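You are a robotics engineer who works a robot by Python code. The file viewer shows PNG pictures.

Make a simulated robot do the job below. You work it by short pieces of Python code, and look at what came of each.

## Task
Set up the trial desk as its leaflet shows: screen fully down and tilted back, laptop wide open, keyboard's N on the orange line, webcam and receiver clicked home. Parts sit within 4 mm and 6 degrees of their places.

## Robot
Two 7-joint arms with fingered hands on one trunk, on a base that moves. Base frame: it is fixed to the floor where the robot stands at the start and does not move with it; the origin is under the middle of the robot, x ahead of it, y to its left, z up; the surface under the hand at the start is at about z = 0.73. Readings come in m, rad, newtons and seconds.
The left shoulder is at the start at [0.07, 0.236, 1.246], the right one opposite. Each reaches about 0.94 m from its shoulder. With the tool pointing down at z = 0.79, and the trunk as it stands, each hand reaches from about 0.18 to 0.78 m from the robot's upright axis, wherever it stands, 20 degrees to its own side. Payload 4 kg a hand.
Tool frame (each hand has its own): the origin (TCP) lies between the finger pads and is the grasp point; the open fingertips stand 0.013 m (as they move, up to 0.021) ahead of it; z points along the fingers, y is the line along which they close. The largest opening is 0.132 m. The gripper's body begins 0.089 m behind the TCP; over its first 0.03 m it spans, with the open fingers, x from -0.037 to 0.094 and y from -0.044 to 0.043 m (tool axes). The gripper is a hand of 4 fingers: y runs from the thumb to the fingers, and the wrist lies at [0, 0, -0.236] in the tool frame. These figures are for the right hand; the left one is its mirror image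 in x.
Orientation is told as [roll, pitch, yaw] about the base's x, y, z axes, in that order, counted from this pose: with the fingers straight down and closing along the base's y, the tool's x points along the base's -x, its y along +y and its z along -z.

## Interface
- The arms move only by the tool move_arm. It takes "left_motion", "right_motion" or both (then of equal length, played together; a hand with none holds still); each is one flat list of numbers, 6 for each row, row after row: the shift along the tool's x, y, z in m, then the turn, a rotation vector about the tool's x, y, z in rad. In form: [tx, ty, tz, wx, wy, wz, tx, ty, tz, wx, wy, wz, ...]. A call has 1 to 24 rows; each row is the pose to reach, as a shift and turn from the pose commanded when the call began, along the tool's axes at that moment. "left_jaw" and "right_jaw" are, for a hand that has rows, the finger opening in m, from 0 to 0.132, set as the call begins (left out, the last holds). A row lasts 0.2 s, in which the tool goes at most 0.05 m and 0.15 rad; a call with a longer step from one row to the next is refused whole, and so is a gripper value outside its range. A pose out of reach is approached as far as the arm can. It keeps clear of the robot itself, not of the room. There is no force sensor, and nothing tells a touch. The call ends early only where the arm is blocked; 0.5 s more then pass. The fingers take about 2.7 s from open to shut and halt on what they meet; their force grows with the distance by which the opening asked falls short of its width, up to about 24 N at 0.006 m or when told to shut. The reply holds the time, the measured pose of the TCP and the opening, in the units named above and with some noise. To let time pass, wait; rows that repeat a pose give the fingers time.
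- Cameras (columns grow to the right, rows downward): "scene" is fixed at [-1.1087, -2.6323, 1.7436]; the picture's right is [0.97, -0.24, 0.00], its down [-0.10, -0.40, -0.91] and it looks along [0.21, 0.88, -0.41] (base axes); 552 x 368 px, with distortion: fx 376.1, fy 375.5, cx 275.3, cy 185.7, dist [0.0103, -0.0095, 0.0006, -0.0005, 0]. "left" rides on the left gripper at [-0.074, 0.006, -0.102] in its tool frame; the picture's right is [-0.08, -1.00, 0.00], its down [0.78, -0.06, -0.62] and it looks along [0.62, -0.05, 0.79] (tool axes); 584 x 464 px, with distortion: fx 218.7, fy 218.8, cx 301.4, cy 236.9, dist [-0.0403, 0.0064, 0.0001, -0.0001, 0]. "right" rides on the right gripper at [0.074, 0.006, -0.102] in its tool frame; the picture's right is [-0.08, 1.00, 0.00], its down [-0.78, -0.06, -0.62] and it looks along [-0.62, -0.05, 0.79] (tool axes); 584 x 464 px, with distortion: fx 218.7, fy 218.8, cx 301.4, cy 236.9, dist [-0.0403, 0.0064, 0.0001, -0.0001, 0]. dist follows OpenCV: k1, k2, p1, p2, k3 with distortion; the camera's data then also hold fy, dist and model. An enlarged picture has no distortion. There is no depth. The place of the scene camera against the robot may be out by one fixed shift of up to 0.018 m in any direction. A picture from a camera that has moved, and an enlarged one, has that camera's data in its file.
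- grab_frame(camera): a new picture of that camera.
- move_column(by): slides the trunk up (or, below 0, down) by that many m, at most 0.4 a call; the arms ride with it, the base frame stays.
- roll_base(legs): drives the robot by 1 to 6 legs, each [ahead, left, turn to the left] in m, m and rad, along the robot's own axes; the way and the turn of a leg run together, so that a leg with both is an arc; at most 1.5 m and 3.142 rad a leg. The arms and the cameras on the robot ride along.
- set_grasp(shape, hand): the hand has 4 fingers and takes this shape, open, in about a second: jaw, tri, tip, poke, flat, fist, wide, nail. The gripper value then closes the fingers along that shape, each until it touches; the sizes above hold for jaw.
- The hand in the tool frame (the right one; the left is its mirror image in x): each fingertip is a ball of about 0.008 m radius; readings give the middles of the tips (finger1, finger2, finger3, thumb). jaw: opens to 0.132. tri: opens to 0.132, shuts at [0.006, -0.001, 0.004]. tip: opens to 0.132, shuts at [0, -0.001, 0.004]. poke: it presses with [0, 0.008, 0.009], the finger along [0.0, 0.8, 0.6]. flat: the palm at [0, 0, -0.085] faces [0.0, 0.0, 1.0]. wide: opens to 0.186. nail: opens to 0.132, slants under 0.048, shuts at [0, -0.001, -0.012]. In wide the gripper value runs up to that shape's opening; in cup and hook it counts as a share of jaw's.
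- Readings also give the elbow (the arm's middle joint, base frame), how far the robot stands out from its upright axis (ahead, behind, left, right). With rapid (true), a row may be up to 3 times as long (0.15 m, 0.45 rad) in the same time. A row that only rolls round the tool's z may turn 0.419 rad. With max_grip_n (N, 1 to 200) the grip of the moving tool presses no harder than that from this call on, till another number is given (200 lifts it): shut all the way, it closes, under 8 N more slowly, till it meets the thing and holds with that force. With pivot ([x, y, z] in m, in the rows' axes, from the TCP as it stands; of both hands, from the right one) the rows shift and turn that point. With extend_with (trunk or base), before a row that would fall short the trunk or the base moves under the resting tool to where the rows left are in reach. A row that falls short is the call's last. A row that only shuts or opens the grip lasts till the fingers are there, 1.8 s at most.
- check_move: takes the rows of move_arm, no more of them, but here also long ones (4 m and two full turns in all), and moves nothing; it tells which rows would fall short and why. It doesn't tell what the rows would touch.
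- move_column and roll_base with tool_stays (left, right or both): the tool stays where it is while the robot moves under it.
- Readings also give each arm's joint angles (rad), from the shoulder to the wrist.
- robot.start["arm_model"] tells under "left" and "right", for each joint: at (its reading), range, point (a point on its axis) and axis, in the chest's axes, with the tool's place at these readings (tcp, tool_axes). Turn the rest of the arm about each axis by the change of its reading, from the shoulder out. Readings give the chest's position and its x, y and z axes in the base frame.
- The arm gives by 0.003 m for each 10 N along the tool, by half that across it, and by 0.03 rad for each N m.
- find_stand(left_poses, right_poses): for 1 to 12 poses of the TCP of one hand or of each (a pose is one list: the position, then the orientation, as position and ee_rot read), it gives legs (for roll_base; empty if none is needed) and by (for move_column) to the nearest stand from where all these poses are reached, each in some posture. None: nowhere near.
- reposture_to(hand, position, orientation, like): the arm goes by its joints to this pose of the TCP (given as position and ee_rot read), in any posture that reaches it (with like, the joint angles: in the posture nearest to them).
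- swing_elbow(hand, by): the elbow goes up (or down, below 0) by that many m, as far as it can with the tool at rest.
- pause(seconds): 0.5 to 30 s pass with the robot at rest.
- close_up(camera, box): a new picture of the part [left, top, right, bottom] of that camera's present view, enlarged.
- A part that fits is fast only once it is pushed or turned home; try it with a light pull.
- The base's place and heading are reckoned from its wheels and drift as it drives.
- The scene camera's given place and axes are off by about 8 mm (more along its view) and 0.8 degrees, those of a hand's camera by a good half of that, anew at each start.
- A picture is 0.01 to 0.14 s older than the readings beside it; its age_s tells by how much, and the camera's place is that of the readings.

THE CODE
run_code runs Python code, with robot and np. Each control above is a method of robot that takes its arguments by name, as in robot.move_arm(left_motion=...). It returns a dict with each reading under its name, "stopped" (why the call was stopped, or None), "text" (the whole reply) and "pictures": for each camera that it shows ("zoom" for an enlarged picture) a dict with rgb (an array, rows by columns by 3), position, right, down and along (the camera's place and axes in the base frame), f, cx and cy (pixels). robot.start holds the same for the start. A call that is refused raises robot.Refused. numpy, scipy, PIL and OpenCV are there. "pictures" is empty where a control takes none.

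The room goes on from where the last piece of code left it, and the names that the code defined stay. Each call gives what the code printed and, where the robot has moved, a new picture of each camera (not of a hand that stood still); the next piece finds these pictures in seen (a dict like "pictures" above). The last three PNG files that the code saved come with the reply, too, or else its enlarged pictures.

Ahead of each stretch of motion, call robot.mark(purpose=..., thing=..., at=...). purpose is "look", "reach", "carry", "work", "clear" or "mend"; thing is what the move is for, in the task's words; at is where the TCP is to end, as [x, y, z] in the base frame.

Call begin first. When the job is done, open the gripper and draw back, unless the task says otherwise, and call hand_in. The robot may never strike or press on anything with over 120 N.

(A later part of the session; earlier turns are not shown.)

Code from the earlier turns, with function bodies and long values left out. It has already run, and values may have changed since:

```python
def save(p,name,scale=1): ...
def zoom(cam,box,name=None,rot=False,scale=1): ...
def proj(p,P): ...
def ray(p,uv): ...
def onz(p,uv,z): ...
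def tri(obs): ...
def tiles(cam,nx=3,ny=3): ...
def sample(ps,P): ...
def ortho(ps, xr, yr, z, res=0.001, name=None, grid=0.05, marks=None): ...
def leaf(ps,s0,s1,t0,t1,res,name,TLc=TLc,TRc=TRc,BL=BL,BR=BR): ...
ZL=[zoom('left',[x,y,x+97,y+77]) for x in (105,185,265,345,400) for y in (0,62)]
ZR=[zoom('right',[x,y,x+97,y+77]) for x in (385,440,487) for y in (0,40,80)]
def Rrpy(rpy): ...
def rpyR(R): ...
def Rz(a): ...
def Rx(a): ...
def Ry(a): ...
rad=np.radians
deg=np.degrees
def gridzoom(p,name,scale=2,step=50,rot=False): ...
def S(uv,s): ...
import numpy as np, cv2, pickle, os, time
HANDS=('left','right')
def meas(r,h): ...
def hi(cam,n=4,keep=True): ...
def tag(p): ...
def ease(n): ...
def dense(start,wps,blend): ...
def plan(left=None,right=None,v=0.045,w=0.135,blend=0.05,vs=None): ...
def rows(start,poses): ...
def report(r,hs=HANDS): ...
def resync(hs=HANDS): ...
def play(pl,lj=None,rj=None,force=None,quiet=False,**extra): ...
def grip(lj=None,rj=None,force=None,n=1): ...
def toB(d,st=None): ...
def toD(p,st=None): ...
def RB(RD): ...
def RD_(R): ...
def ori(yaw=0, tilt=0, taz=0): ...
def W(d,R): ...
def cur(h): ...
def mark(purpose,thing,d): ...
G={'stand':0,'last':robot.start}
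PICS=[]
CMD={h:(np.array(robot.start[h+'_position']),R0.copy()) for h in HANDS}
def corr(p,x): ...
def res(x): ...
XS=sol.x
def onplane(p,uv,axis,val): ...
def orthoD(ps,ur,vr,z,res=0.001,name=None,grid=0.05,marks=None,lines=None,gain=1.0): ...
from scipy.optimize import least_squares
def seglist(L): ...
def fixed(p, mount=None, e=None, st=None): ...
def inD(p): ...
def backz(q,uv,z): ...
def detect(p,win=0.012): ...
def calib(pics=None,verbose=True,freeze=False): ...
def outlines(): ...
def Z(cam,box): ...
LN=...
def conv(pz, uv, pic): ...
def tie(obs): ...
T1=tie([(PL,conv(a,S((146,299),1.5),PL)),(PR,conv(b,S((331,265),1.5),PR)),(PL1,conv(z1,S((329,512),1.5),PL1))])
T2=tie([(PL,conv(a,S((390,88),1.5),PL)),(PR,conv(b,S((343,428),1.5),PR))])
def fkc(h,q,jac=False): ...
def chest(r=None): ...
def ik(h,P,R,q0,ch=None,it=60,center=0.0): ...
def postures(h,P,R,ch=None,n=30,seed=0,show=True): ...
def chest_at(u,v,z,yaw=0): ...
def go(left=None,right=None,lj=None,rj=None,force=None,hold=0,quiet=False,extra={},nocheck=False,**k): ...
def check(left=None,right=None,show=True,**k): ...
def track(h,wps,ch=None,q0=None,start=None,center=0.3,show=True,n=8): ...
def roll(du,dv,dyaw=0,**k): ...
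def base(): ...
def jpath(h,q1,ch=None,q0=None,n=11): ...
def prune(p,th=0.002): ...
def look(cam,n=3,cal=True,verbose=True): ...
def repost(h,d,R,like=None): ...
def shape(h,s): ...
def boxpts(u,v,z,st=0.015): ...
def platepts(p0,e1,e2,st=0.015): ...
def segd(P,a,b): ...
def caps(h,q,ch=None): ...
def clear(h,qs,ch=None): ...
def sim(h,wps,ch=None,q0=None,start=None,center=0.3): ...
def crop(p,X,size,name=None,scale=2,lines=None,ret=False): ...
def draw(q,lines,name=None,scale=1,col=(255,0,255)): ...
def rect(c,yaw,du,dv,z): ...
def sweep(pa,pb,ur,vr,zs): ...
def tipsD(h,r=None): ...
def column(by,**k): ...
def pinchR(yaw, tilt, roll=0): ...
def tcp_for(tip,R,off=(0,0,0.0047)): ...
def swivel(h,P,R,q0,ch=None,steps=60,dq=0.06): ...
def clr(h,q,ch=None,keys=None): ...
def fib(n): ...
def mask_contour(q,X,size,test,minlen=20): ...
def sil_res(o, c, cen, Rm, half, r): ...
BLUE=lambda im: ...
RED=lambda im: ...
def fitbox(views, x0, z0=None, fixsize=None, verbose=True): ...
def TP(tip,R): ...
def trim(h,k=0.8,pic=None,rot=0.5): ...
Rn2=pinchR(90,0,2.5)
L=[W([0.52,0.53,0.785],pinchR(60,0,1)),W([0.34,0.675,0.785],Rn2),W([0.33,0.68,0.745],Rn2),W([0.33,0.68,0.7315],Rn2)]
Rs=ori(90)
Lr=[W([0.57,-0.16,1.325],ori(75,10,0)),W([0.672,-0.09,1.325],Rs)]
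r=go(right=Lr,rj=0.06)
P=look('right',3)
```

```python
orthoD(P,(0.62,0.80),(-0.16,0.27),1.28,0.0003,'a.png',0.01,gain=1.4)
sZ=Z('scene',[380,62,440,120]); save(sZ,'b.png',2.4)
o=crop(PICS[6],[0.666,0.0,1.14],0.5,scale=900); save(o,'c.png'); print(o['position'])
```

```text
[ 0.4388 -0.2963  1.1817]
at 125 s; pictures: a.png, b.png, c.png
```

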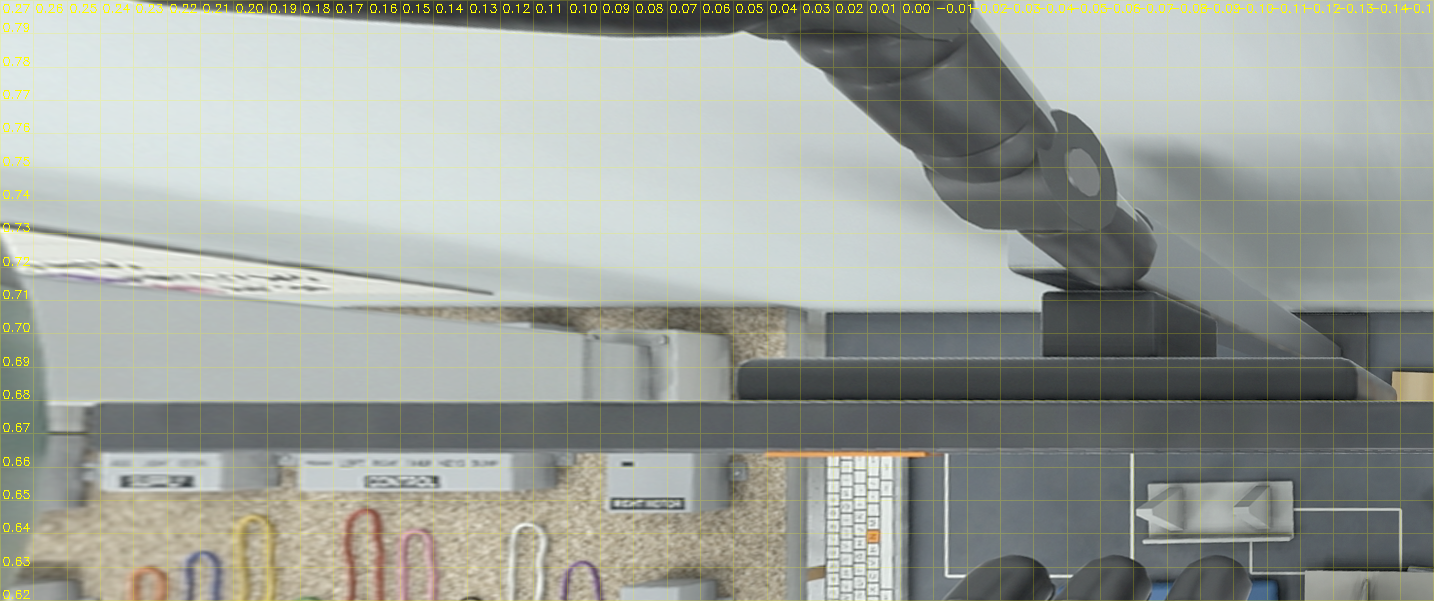

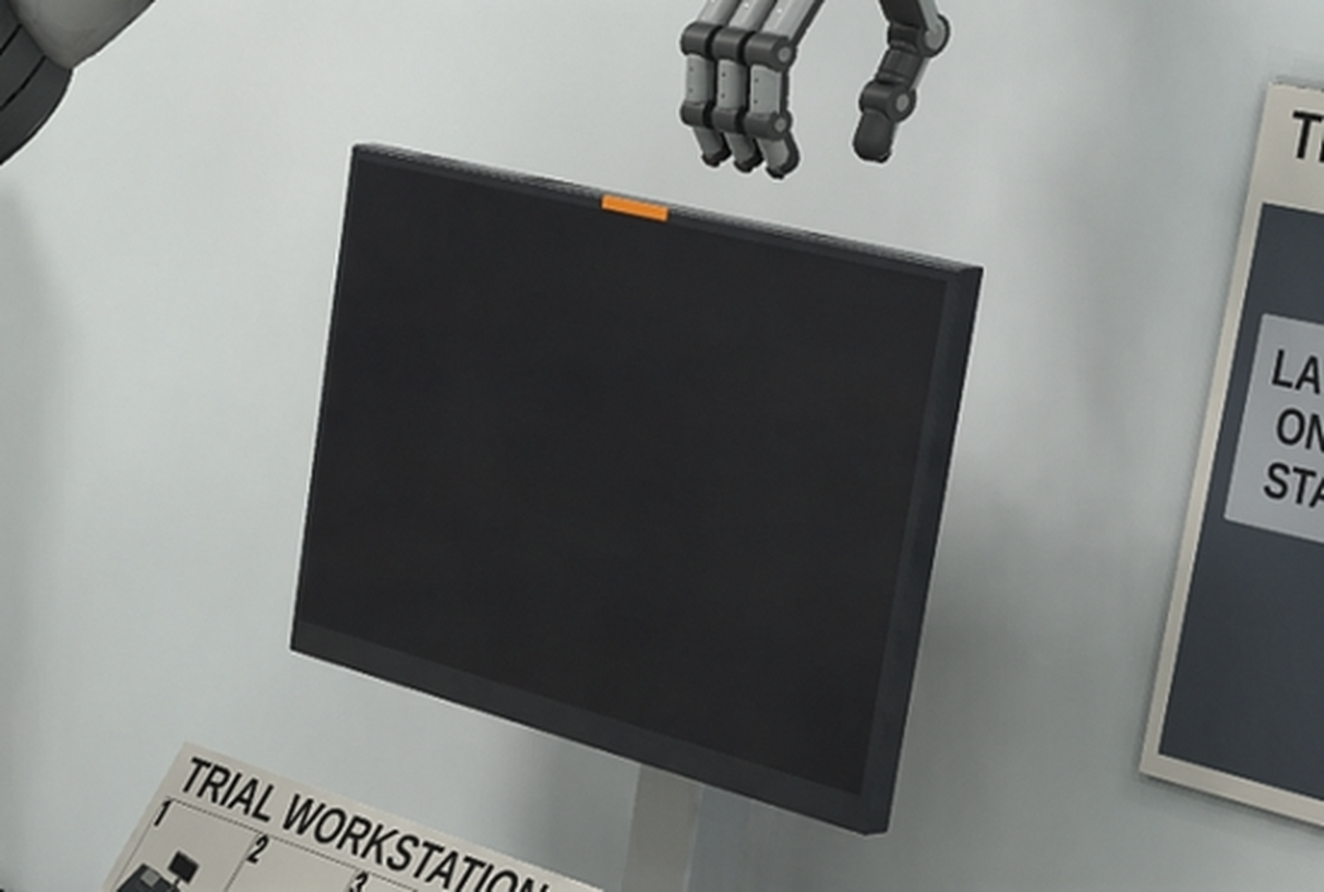

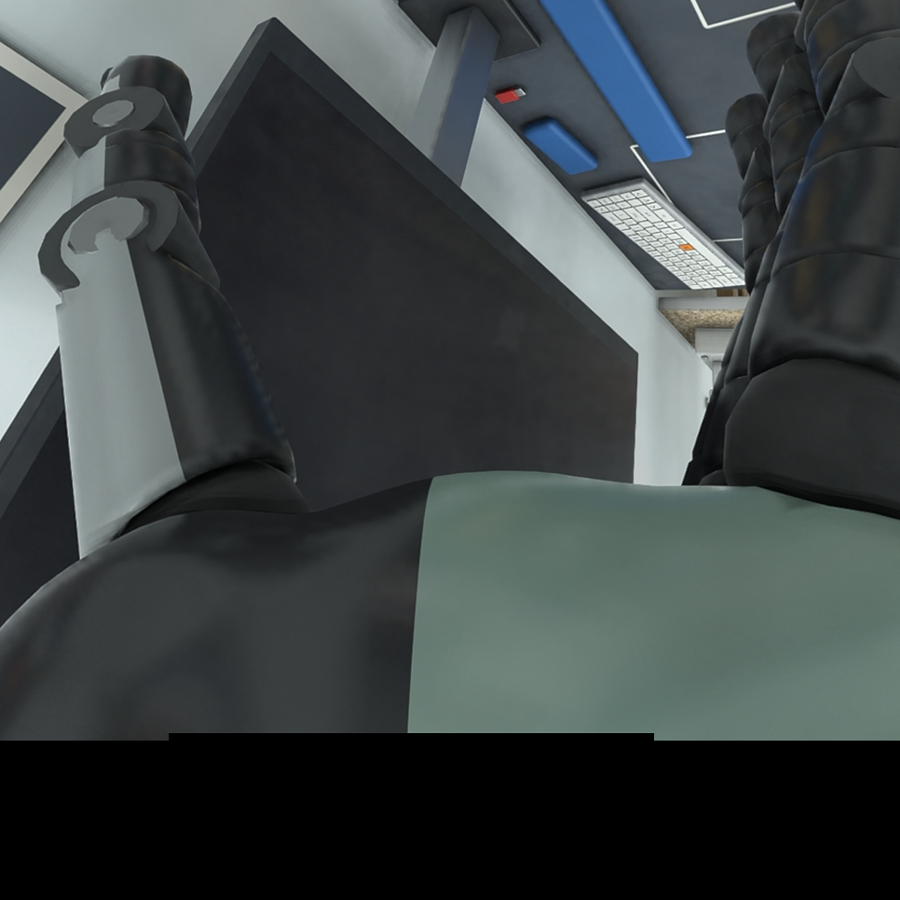

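```python
trim('right',pic=P)
go(right=[W([0.671,-0.09,1.272],Rs)],rj=0.036,v=0.03,quiet=True)
r=grip(rj=0.0,force=200); print(r['right_fingertips'])
mark('work','screen',[0.671,-0.09,1.08])
column(-0.10); print(G['last']['right_fingertips'])
sZ=Z('scene',[375,62,445,150]); save(sZ,'b.png',2)
```

```text
right t=128.4 desk=[ 0.6724 -0.0913  1.2725] err_mm=[ 1.6 -1.   0.5] err_mrad=[-4.  3. -4.] grip=0.0125 j=[ 2.27  0.3  -2.35  1.27 -1.29  0.78 -0.75] elbow=[ 0.39 -0.2   1.6 ]
[[0.0235, 0.0127, 0.0047], [0.0001, 0.0138, 0.0039], [-0.0225, 0.0138, 0.0051], [0.0003, -0.0135, 0.0035]]
left t=130.2 desk=[0.3408 0.6495 0.9186] err_mm=[ 0.7 -0.5 -1.4] err_mrad=[-1. -0.  1.] grip=0.0330 j=[ 1.38  1.78 -1.64  2.05 -1.33 -0.08 -1.32] elbow=[0.07 0.7  1.3 ]
right t=130.2 desk=[ 0.6715 -0.091   1.1762] err_mm=[ 0.6 -0.9  4.2] err_mrad=[-1. -2. -3.] grip=0.0132 j=[ 2.29  0.29 -2.37  1.27 -1.26  0.81 -0.74] elbow=[ 0.38 -0.2   1.5 ]
chest z 1.2986
[[0.0235, 0.0127, 0.0047], [-0.0003, 0.0134, 0.0046], [-0.0237, 0.0129, 0.0053], [0.0003, -0.0135, 0.0035]]
at 130 s; pictures: scene, right, left, b.png
```

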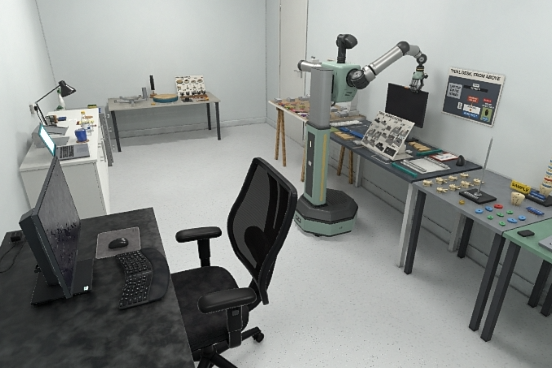

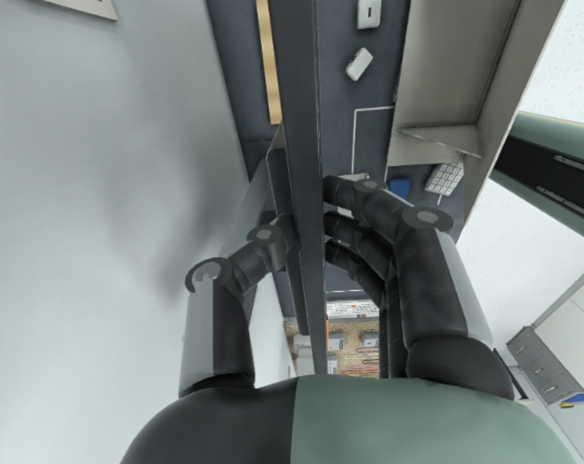

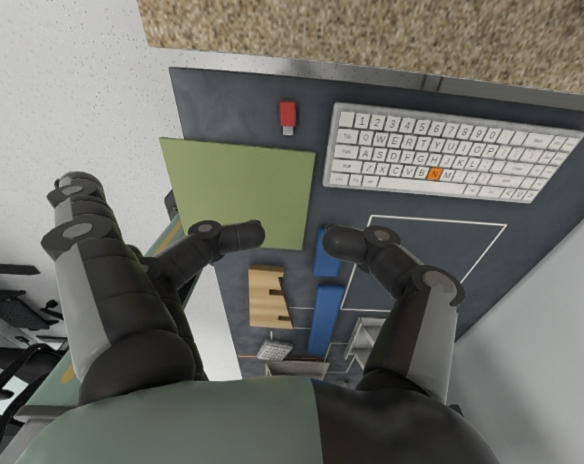

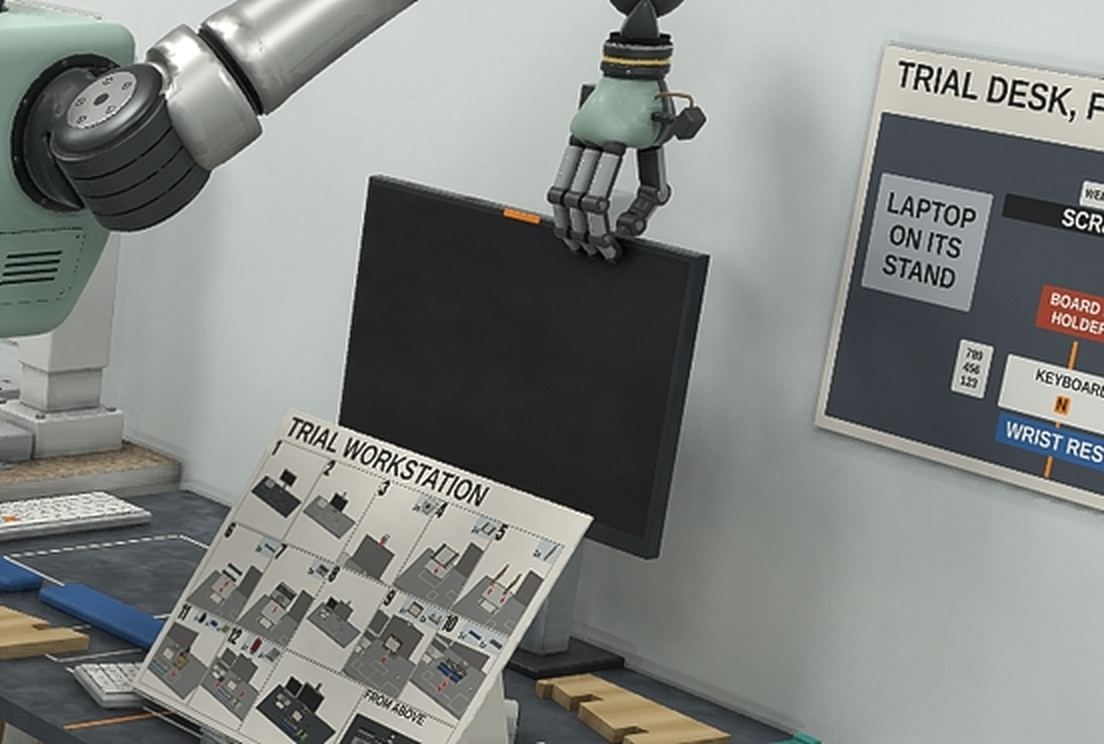

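```python
for by in (-0.075,-0.012,-0.010,-0.010,-0.010,-0.010):
    r=robot.move_column(by=by)
    for h in HANDS: CMD[h]=(CMD[h][0]+np.array([0,0,by]),CMD[h][1])
    report(r,['right']); e=meas(r,'right')[0][2]-CMD['right'][0][2]
    if e>0.0075 or r['stopped']: break
print(r['chest position'],r['right_fingertips'])
sZ=Z('scene',[375,62,445,150]); save(sZ,'b.png',2)
```

```text
right t=131.7 desk=[ 0.6718 -0.0901  1.1147] err_mm=[ 0.8  0.1 17.7] err_mrad=[  3. -12.  -2.] grip=0.0160 j=[ 2.3   0.28 -2.38  1.25 -1.27  0.83 -0.75] elbow=[ 0.38 -0.19  1.43]
[0.0206, 0.1271, 1.2231] [[0.023, 0.0133, 0.0037], [0.0, 0.0136, 0.0049], [-0.0224, 0.0133, 0.0043], [-0.0002, -0.0141, 0.0016]]
at 132 s; pictures: scene, right, left, b.png
```

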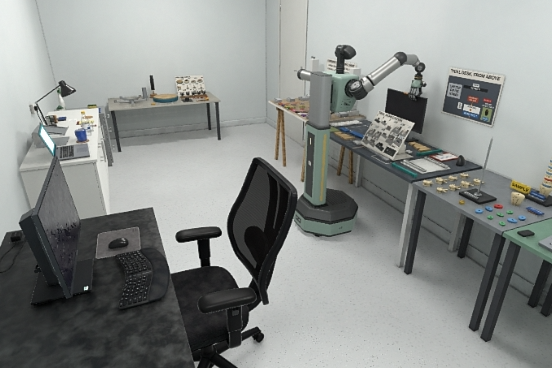

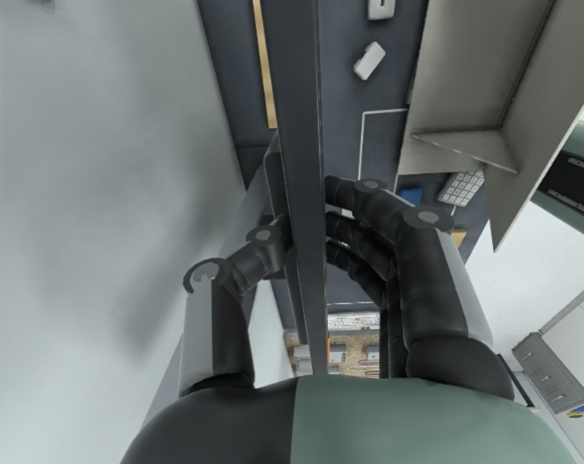

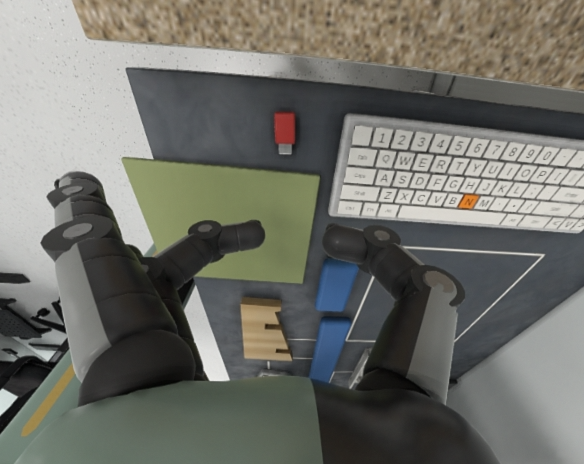

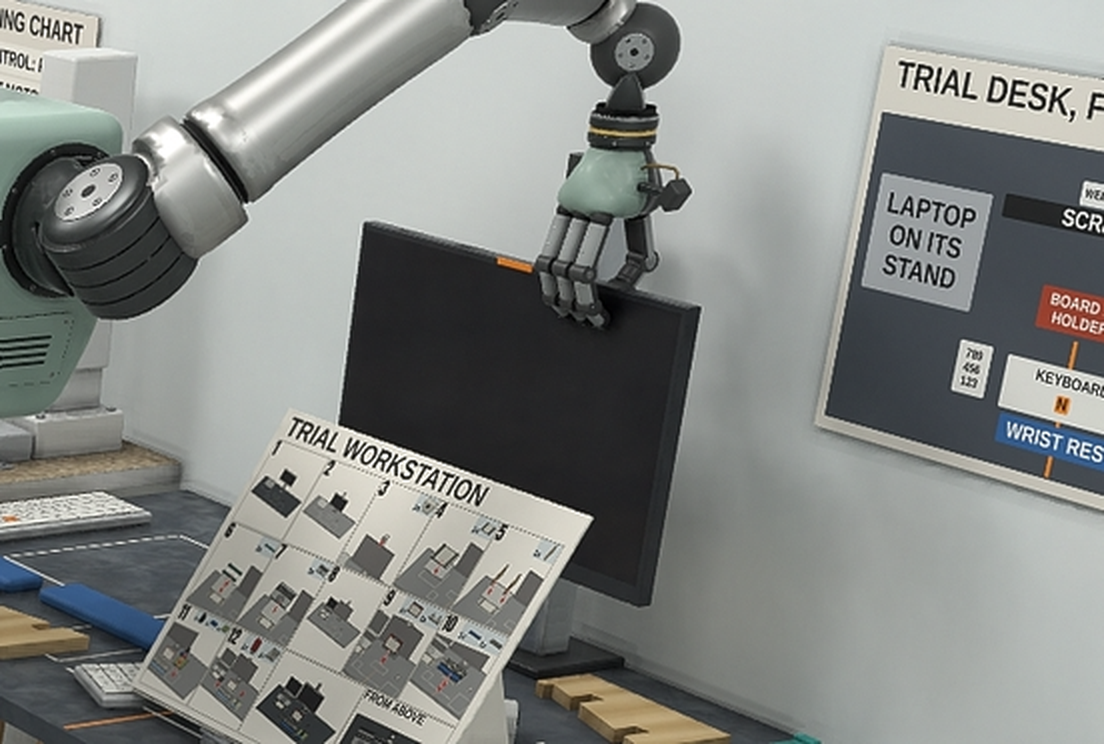

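```python
def adopt(p,cam,like):
    p=dict(p); p['cam']=cam; p['stand']=like['stand']; p['raw']={k:np.array(p[k]) for k in ('position','right','down','along')}; p['e']=like.get('e',np.zeros(6)); return fixed(p)
ZLf=[adopt(p,'left',PICS[1]) for p in ZL]; ZRf=[adopt(p,'right',PICS[0]) for p in ZR]
TRd=T2['X']; print(TRd,T1['X'])
e_s=np.array([0,-1.,0]); e_t=np.array([-np.sin(rad(30)),0,-np.cos(rad(30))]); O_=TRd-e_s*0.42
def leafD(ps,s0,s1,t0,t1,res,name=None,O=None,es=None,et=None):
    T,S_=np.meshgrid(np.arange(t0,t1,res),np.arange(s0,s1,res),indexing='ij')
    im=sample(ps,(O_ if O is None else O)+S_[...,None]*(e_s if es is None else es)+T[...,None]*(e_t if et is None else et))
    if name: save(im,name)
    return im
leafD(ZLf,0.005,0.175,0.045,0.105,0.00011,'a.png')
leafD(ZRf,0.165,0.415,0.205,0.295,0.00016,'b.png');
```

```text
[ 0.5618 -0.0297  0.995 ] [ 0.5464 -0.0202  0.9688]
at 132 s; pictures: a.png, b.png
```

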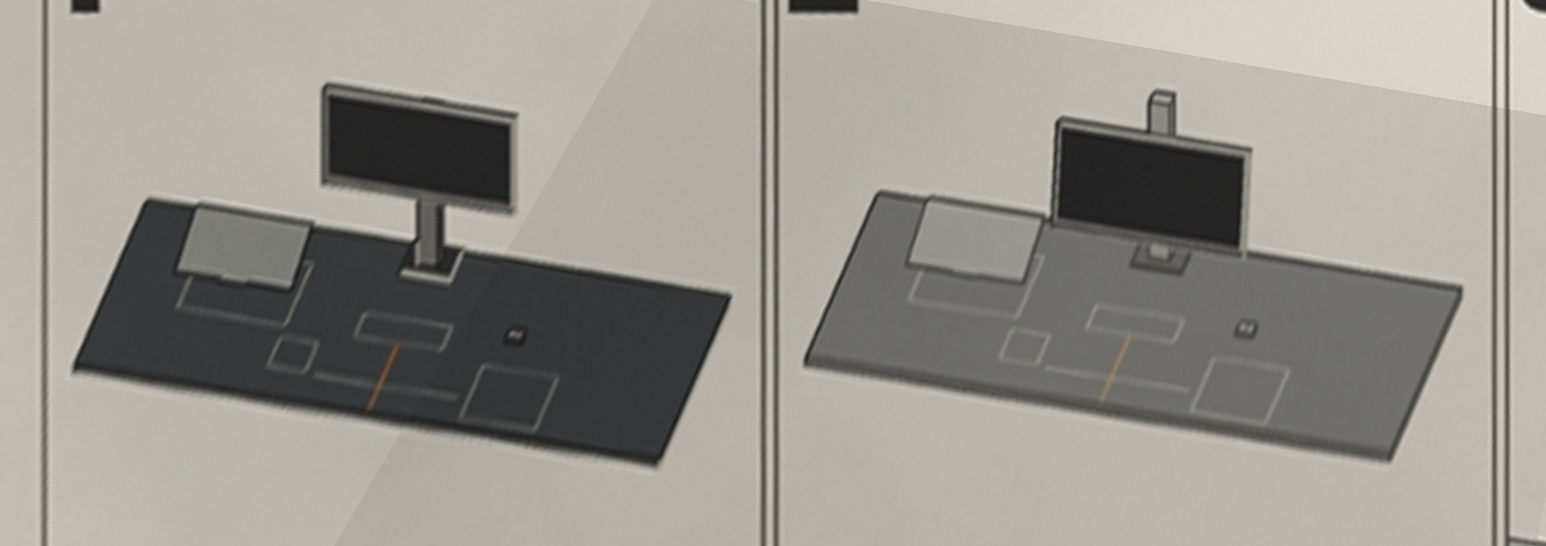

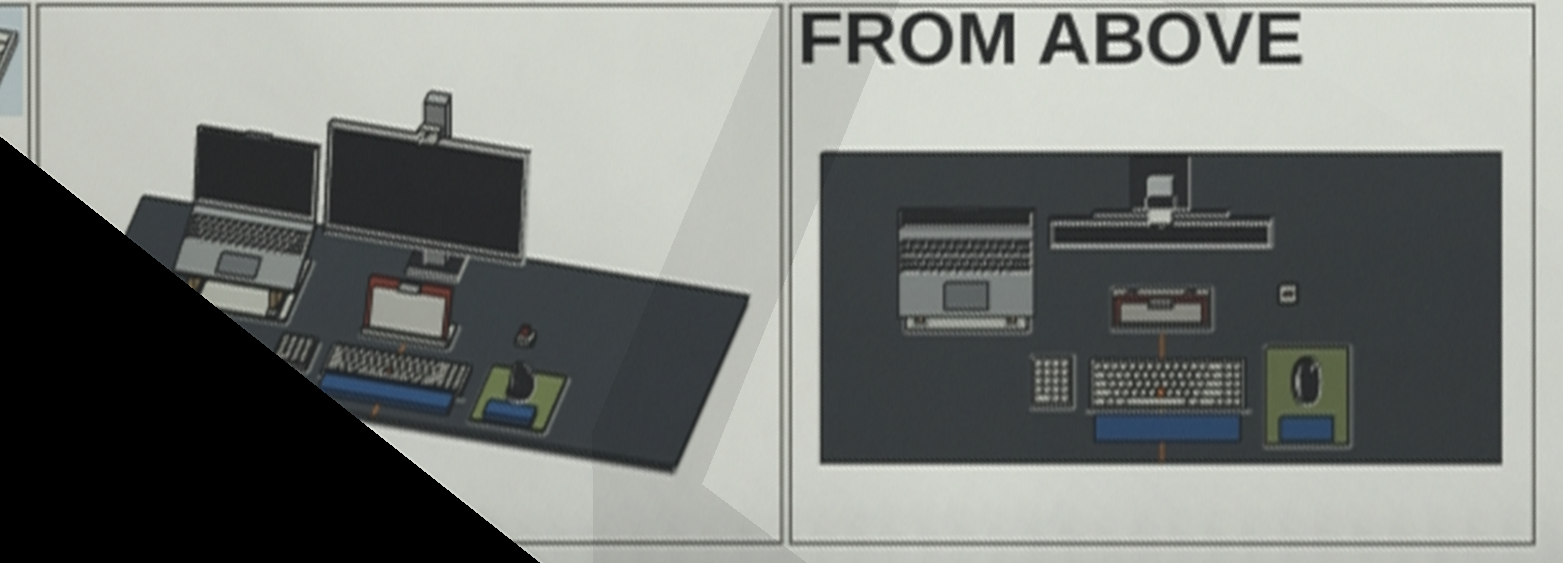

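```python
p,R=cur('right'); print(p)
r=go(right=[W(p+[0,0,0.012],R),W(p+[0.012,0,0.017],R),W(p+[0.024,0,0.020],R)],v=0.012,blend=0.004); print(r['right_fingertips'])
for k in range(5):
    e=toD(meas(r,'right')[0])-cur('right')[0]
    if e[0]<-0.004: break
    p,R=cur('right'); r=go(right=[W(p+[0.005,0,0.0007],R)],v=0.01); print(r['right_fingertips'])
sZ=Z('scene',[375,75,445,150]); save(sZ,'b.png',2)
```

```text
[ 0.671 -0.09   1.097]
right t=133.3 desk=[ 0.691  -0.0899  1.12  ] err_mm=[-4.  -0.6  3. ] err_mrad=[-4. 16. -4.] grip=0.0110 j=[ 2.26  0.17 -2.48  1.07 -1.3   0.96 -0.86] elbow=[ 0.39 -0.16  1.42]
[[0.0235, 0.015, 0.0056], [-0.0002, 0.0158, 0.0048], [-0.0224, 0.0164, 0.0043], [-0.0002, -0.0131, 0.0029]]
at 133 s; pictures: scene, right, b.png
```

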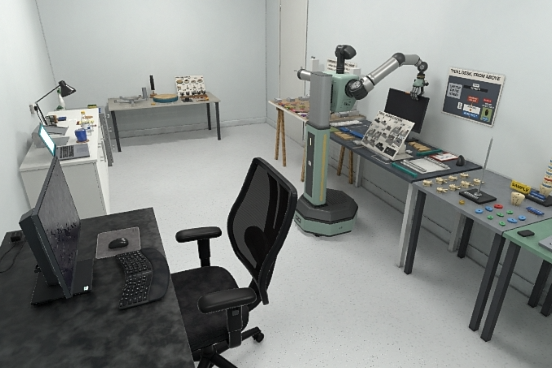

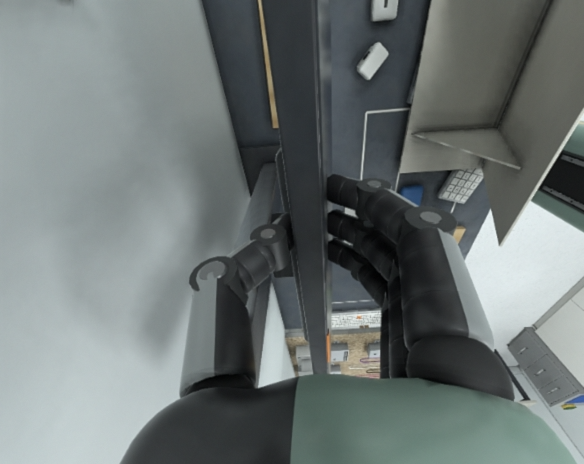

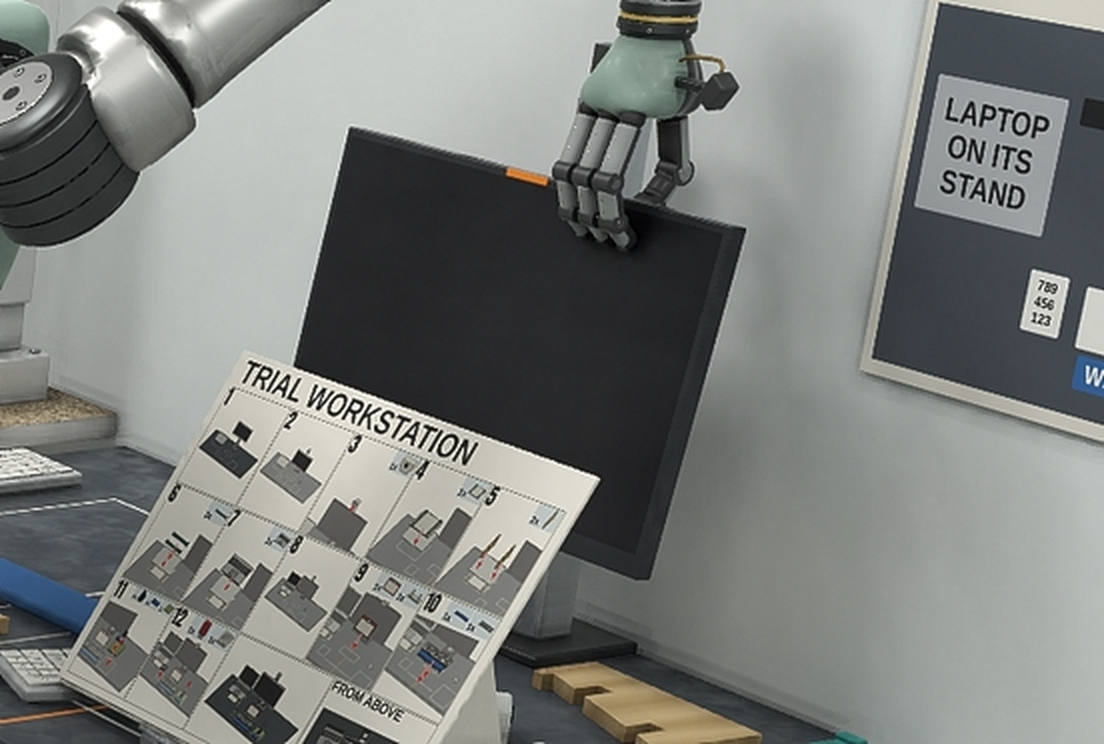

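```python
def scn(p):
    q=corr({k:p[k] for k in ('position','right','down','along','f','cx','cy','rgb')},XS); Rm=Rz(-rad(9.6)); q['position']=Rm@q['position']+np.array([-0.001,-0.001,0])
    for k in ('right','down','along'): q[k]=Rm@q[k]
    q['frame']='D'; return q
def onpl(q,uv,axis,val):
    q=inD(q); d=ray(q,uv); return q['position']+d*(val-q['position'][axis])/d[axis]
def sideview(ps,ur,zr,v,res=0.0005,name=None,grid=0.02,gain=1.0,flip=False,lines=None):
    if isinstance(ps,dict): ps=[ps]
    us=np.arange(ur[0],ur[1],res); zs=np.arange(zr[1],zr[0],-res); Zz,U=np.meshgrid(zs,us,indexing='ij')
    img=sample([inD(p) for p in ps],np.stack([U,np.full_like(U,v),Zz],-1))
    if gain!=1: img=(255*(img/255.)**(1/gain)).astype(np.uint8)
    if name:
        g=img.copy(); px=lambda u,z:(int(round((u-ur[0])/res)),int(round((zr[1]-z)/res)))
        gu=np.arange(np.ceil(ur[0]/grid)*grid,ur[1],grid); gz=np.arange(np.ceil(zr[0]/grid)*grid,zr[1],grid)
        for u in gu: cv2.line(g,px(u,zr[0]),px(u,zr[1]),(255,255,0),1)
        for z in gz: cv2.line(g,px(ur[0],z),px(ur[1],z),(255,255,0),1)
        o=cv2.addWeighted(img,0.8,g,0.2,0)
        for u in gu: cv2.putText(o,'%.2f'%u,(px(u,0)[0]+2,12),0,0.35,(255,255,0),1)
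        for z in gz: cv2.putText(o,'%.2f'%z,(2,px(0,z)[1]-2),0,0.35,(255,255,0),1)
        for l in (lines or []):
            for i in range(len(l)-1): cv2.line(o,px(l[i][0],l[i][-1]),px(l[i+1][0],l[i+1][-1]),(255,0,255),1)
        save(o,name); return o
    return img
s1=scn(Z('scene',[405,85,435,140]))
p,R=cur('right'); r=go(right=[W(p+[0.007,0,0.001],R)],v=0.01); print(r['right_fingertips'])
s2=scn(Z('scene',[405,85,435,140]))
A=sideview(s1,(0.60,0.76),(0.83,1.17),-0.208,0.0004,'a.png',gain=1.6); B=sideview(s2,(0.60,0.76),(0.83,1.17),-0.208,0.0004,'a.png',gain=1.6)
save(np.hstack([A,B]),'a.png')
```

```text
right t=133.9 desk=[ 0.6948 -0.0897  1.1212] err_mm=[-7.2 -1.   3.2] err_mrad=[-3. 19. -0.] grip=0.0109 j=[ 2.25  0.15 -2.5   1.03 -1.29  0.99 -0.88] elbow=[ 0.4  -0.15  1.42]
[[0.0218, 0.016, 0.0054], [-0.0002, 0.0158, 0.0048], [-0.0224, 0.0164, 0.0043], [0.0002, -0.0118, 0.0029]]
at 134 s; pictures: scene, right, a.png
```

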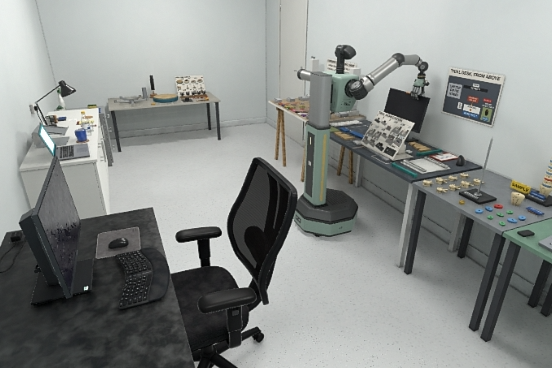

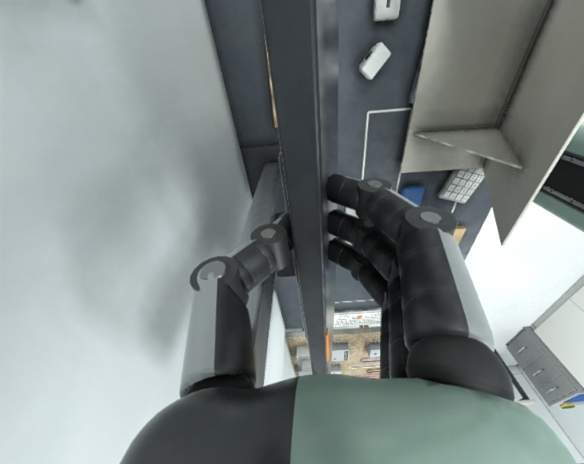

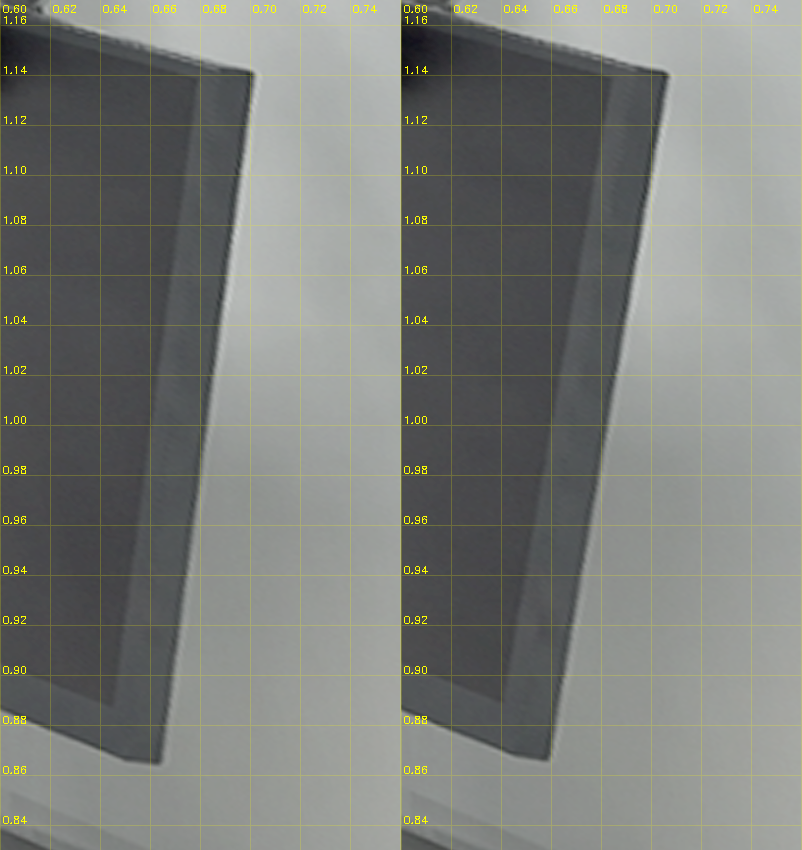

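```python
def screen_tilt():
    s=scn(Z('scene',[405,85,435,140])); im=sideview(s,(0.60,0.76),(0.83,1.17),-0.208,0.0004).astype(float).mean(-1); pts=[]
    for r_ in range(110,700,10):
        row=cv2.GaussianBlur(im[r_-3:r_+4].mean(0)[None],(0,0),1.5)[0]; g=np.gradient(row); k=int(np.argmax(g[100:350]))+100
        pts.append((1.17-r_*0.0004,0.60+0.0004*(k+(g[k-1]-g[k+1])/(2*(g[k-1]-2*g[k]+g[k+1])))))
    pts=np.array(pts); co=np.polyfit(pts[:,0],pts[:,1],1); return deg(np.arctan(co[0])),np.polyval(co,1.0)
a0=screen_tilt(); print(a0)
for k in range(4):
    p,R=cur('right'); r=go(right=[W(p+[0.006,0,0.0005],R)],v=0.01); a1=screen_tilt(); print(a1,r['right_fingertips'])
    if a1[0]-a0[0]<0.9: break
    a0=a1
```

```text
(np.float64(9.919385415085143), np.float64(0.6826144231912111))
right t=134.6 desk=[ 0.6986 -0.0898  1.1207] err_mm=[-9.3 -1.4  2.2] err_mrad=[-2. 22.  1.] grip=0.0134 j=[ 2.24  0.13 -2.53  0.99 -1.29  1.02 -0.9 ] elbow=[ 0.4  -0.14  1.42]
(np.float64(9.91817089398058), np.float64(0.682614703257004)) [[0.0234, 0.0189, 0.006], [-0.001, 0.0193, 0.006], [-0.0226, 0.0193, 0.0053], [-0.0005, -0.011, 0.0011]]
at 135 s; pictures: scene, 472_zoom.png, 475_zoom.png
```

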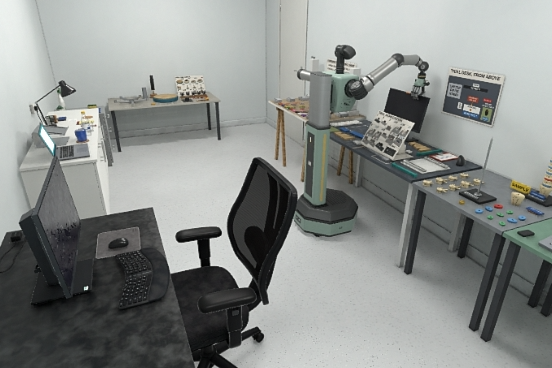

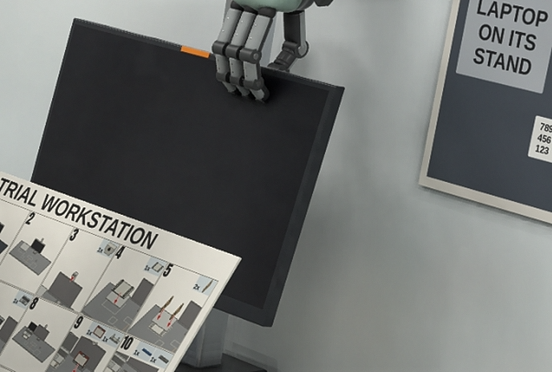

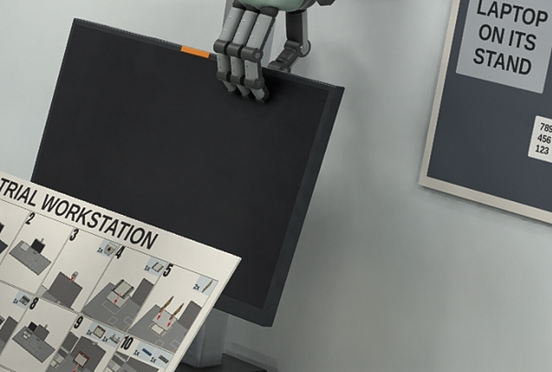

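```python
mark('clear','screen',[0.68,-0.10,1.19])
p,R=cur('right')
go(right=[W([0.694,-0.09,1.120],R)],rj=0.05,hold=3,quiet=True)
r=go(right=[W([0.696,-0.09,1.17],R),W([0.62,-0.13,1.18],ori(70))])
print(screen_tilt())
P=look('right',3)
X=[0.568,-0.163,0.75]
ims=[crop(PICS[i],X,0.10,scale=450)['rgb'] for i in (0,3,5,6,7,P['id'])]
ims=[cv2.resize(i,(450,450)) for i in ims]
save(np.vstack([np.hstack(ims[:3]),np.hstack(ims[3:])]),'a.png')
```

```text
right t=138.0 desk=[ 0.6209 -0.1325  1.178 ] err_mm=[ 1.3 -2.3 -2. ] err_mrad=[-1. -2. -3.] grip=0.0493 j=[ 2.5   0.38 -2.42  1.4  -1.38  0.89 -0.49] elbow=[ 0.32 -0.23  1.48]
(np.float64(9.914333665263163), np.float64(0.6826152536336818))
pic 19 right n 21 ['holdu0', 'holdu1', 'holdv0', 'kb', 'numu0', 'numv0', 'orange'] e [-0.5 -1.   0.4  0.3 -0.4 -0.1] stand [174.1  -0.3   2.6] z 0.7301
at 138 s; pictures: scene, right, a.png
```

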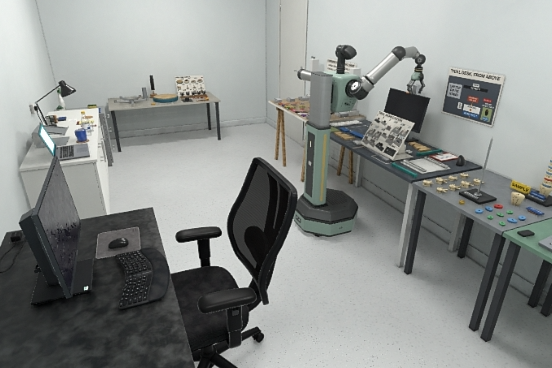

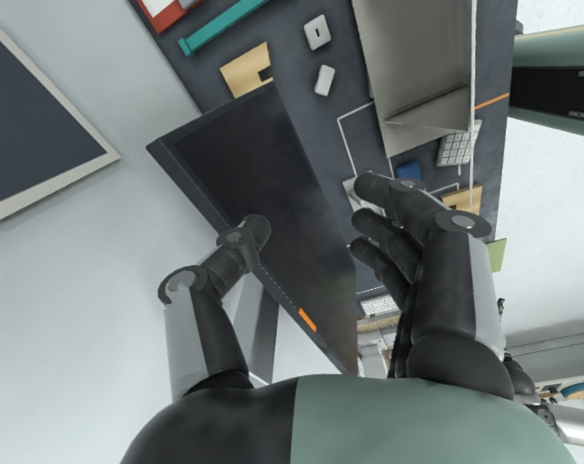

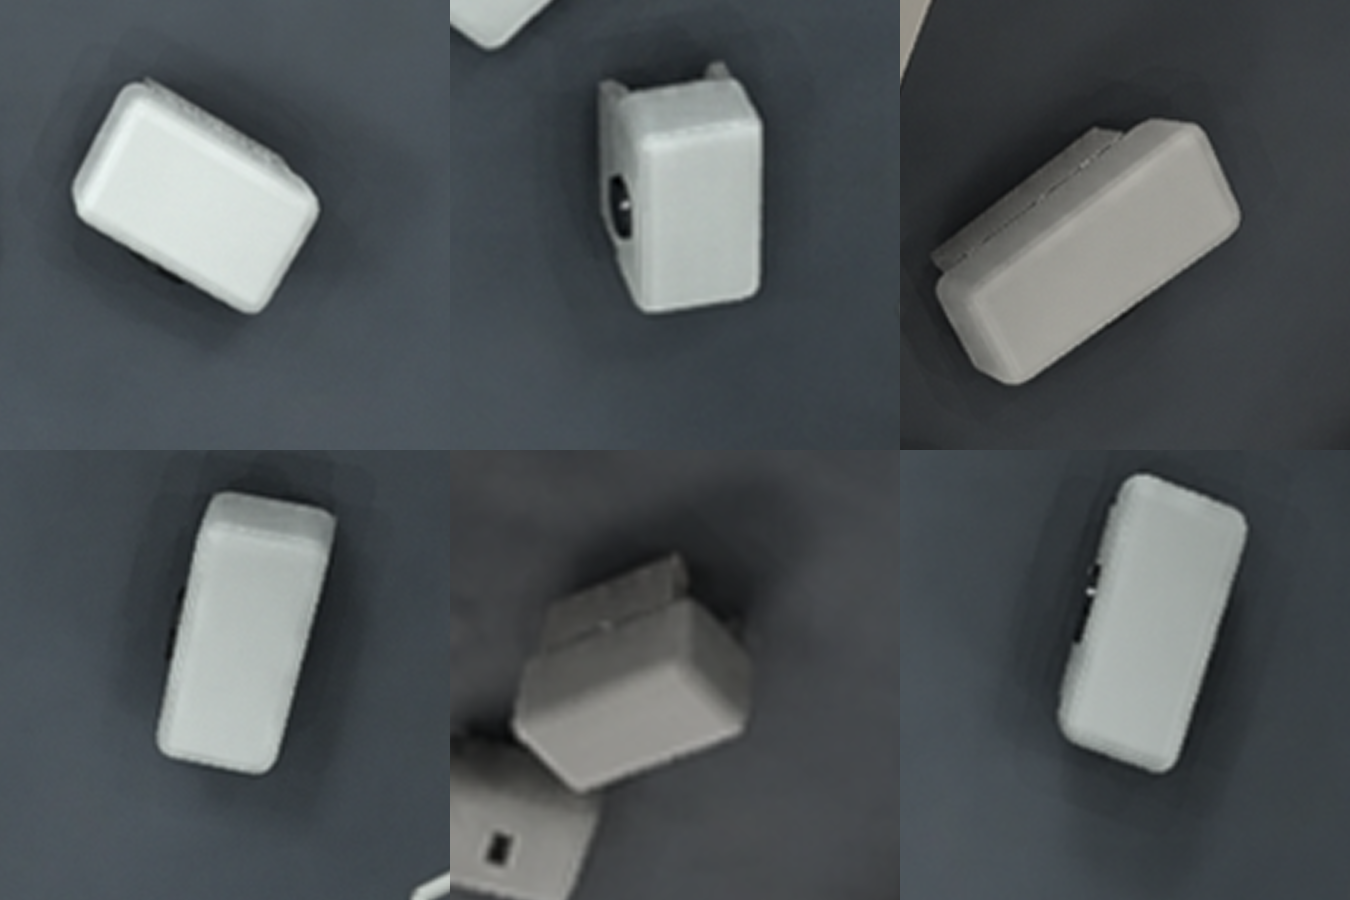

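```python
def bright(th): return lambda im:im.min(-1)-th
def autoth(p,X,size):
    o=crop(p,X,size,scale=1); g=o['rgb'].min(-1); t,_=cv2.threshold(g,0,255,cv2.THRESH_OTSU); return t
V=[mask_contour(PICS[i],X,0.085,bright(autoth(PICS[i],X,0.07)*0.92)) for i in (0,3,5,6,18,19)]
def fw(x): return np.concatenate([sil_res(o,c,np.array([x[0],x[1],x[7]-x[5]/2]),Rz(rad(x[2])),x[3:6]/2,x[6]) for o,c in V])*1000
s=least_squares(fw,[0.567,-0.163,-43,0.027,0.048,0.026,0.003,0.77],loss='cauchy',f_scale=0.4,x_scale=[.001,.001,.5]+[.001]*5); xw=s.x; print(xw,np.median(np.abs(fw(xw))))
# screen top
stilt=rad(9.95); nS=np.array([np.cos(stilt),0,-np.sin(stilt)]); upS=np.array([np.sin(stilt),0,np.cos(stilt)])
o1=Z('right',[125,110,222,187]); save(o1,'a.png',1.5)
o2=Z('right',[265,285,362,362]); save(o2,'b.png',1.5)
o3=Z('scene',[395,80,435,107]); save(o3,'c.png',2)
```

```text
Traceback (most recent call last):
  File "code60", line 7, in <module>
    s=least_squares(fw,[0.567,-0.163,-43,0.027,0.048,0.026,0.003,0.77],loss='cauchy',f_scale=0.4,x_scale=[.001,.001,.5]+[.001]*5); xw=s.x; print(xw,np.median(np.abs(fw(xw))))
  File "code60", line 6, in fw
    def fw(x): return np.concatenate([sil_res(o,c,np.array([x[0],x[1],x[7]-x[5]/2]),Rz(rad(x[2])),x[3:6]/2,x[6]) for o,c in V])*1000
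                                      ~~~~~~~^^^^^^^^^^^^^^^^^^^^^^^^^^^^^^^^^^^^^^^^^^^^^^^^^^^^^^^^^^^^^^^^^^^
ValueError: Points cannot contain NaN
at 138 s; pictures: none, as the robot has not moved
```

```python
def lsq(f,x0,sc,fs=0.4):
    x0=np.array(x0,float); sc=np.array(sc,float)
    s=least_squares(lambda d:f(x0+d*sc),np.zeros(len(x0)),loss='soft_l1',f_scale=fs*2,diff_step=1e-3,method='trf',max_nfev=60) if False else least_squares(lambda d:f(x0+d*sc),np.zeros(len(x0)),loss='soft_l1',f_scale=fs*2,max_nfev=60)
    x0=x0+s.x*sc; s=least_squares(lambda d:f(x0+d*sc),np.zeros(len(x0)),loss='cauchy',f_scale=fs,max_nfev=60)
    return x0+s.x*sc
def fitbox(views,x0,z0=None,fixsize=None,verbose=True):
    z0=LN['z'] if z0 is None else z0
    full=lambda x:np.concatenate([x,fixsize]) if fixsize is not None else x
    def f(x):
        x=full(x); return np.concatenate([sil_res(o,c,np.array([x[0],x[1],z0+x[5]/2]),Rz(rad(x[2])),x[3:6]/2,x[6]) for o,c in views])*1000
    n=3 if fixsize is not None else 7; x=lsq(f,np.array(x0,float)[:n],([.001,.001,.5]+[.001]*4)[:n])
    if verbose: print('fit',np.round(full(x),4),'median mm %.2f'%np.median(np.abs(f(x))))
    return full(x)
xw=lsq(fw,[0.567,-0.163,-43,0.027,0.048,0.026,0.003,0.77],[.001,.001,.5]+[.001]*5); print(xw,np.median(np.abs(fw(xw))))
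stilt=rad(9.95); nS=np.array([np.cos(stilt),0,-np.sin(stilt)]); upS=np.array([np.sin(stilt),0,np.cos(stilt)])
o1=Z('right',[125,110,222,187]); save(o1,'a.png',1.5)
o2=Z('right',[265,285,362,362]); save(o2,'b.png',1.5)
o3=Z('scene',[395,80,435,107]); save(o3,'c.png',2)
```

```text
[  0.5603  -0.1691 -41.2259   0.0268   0.0477   0.0219   0.0042   0.7644] 0.10875852033466904
at 138 s; pictures: a.png, b.png, c.png
```

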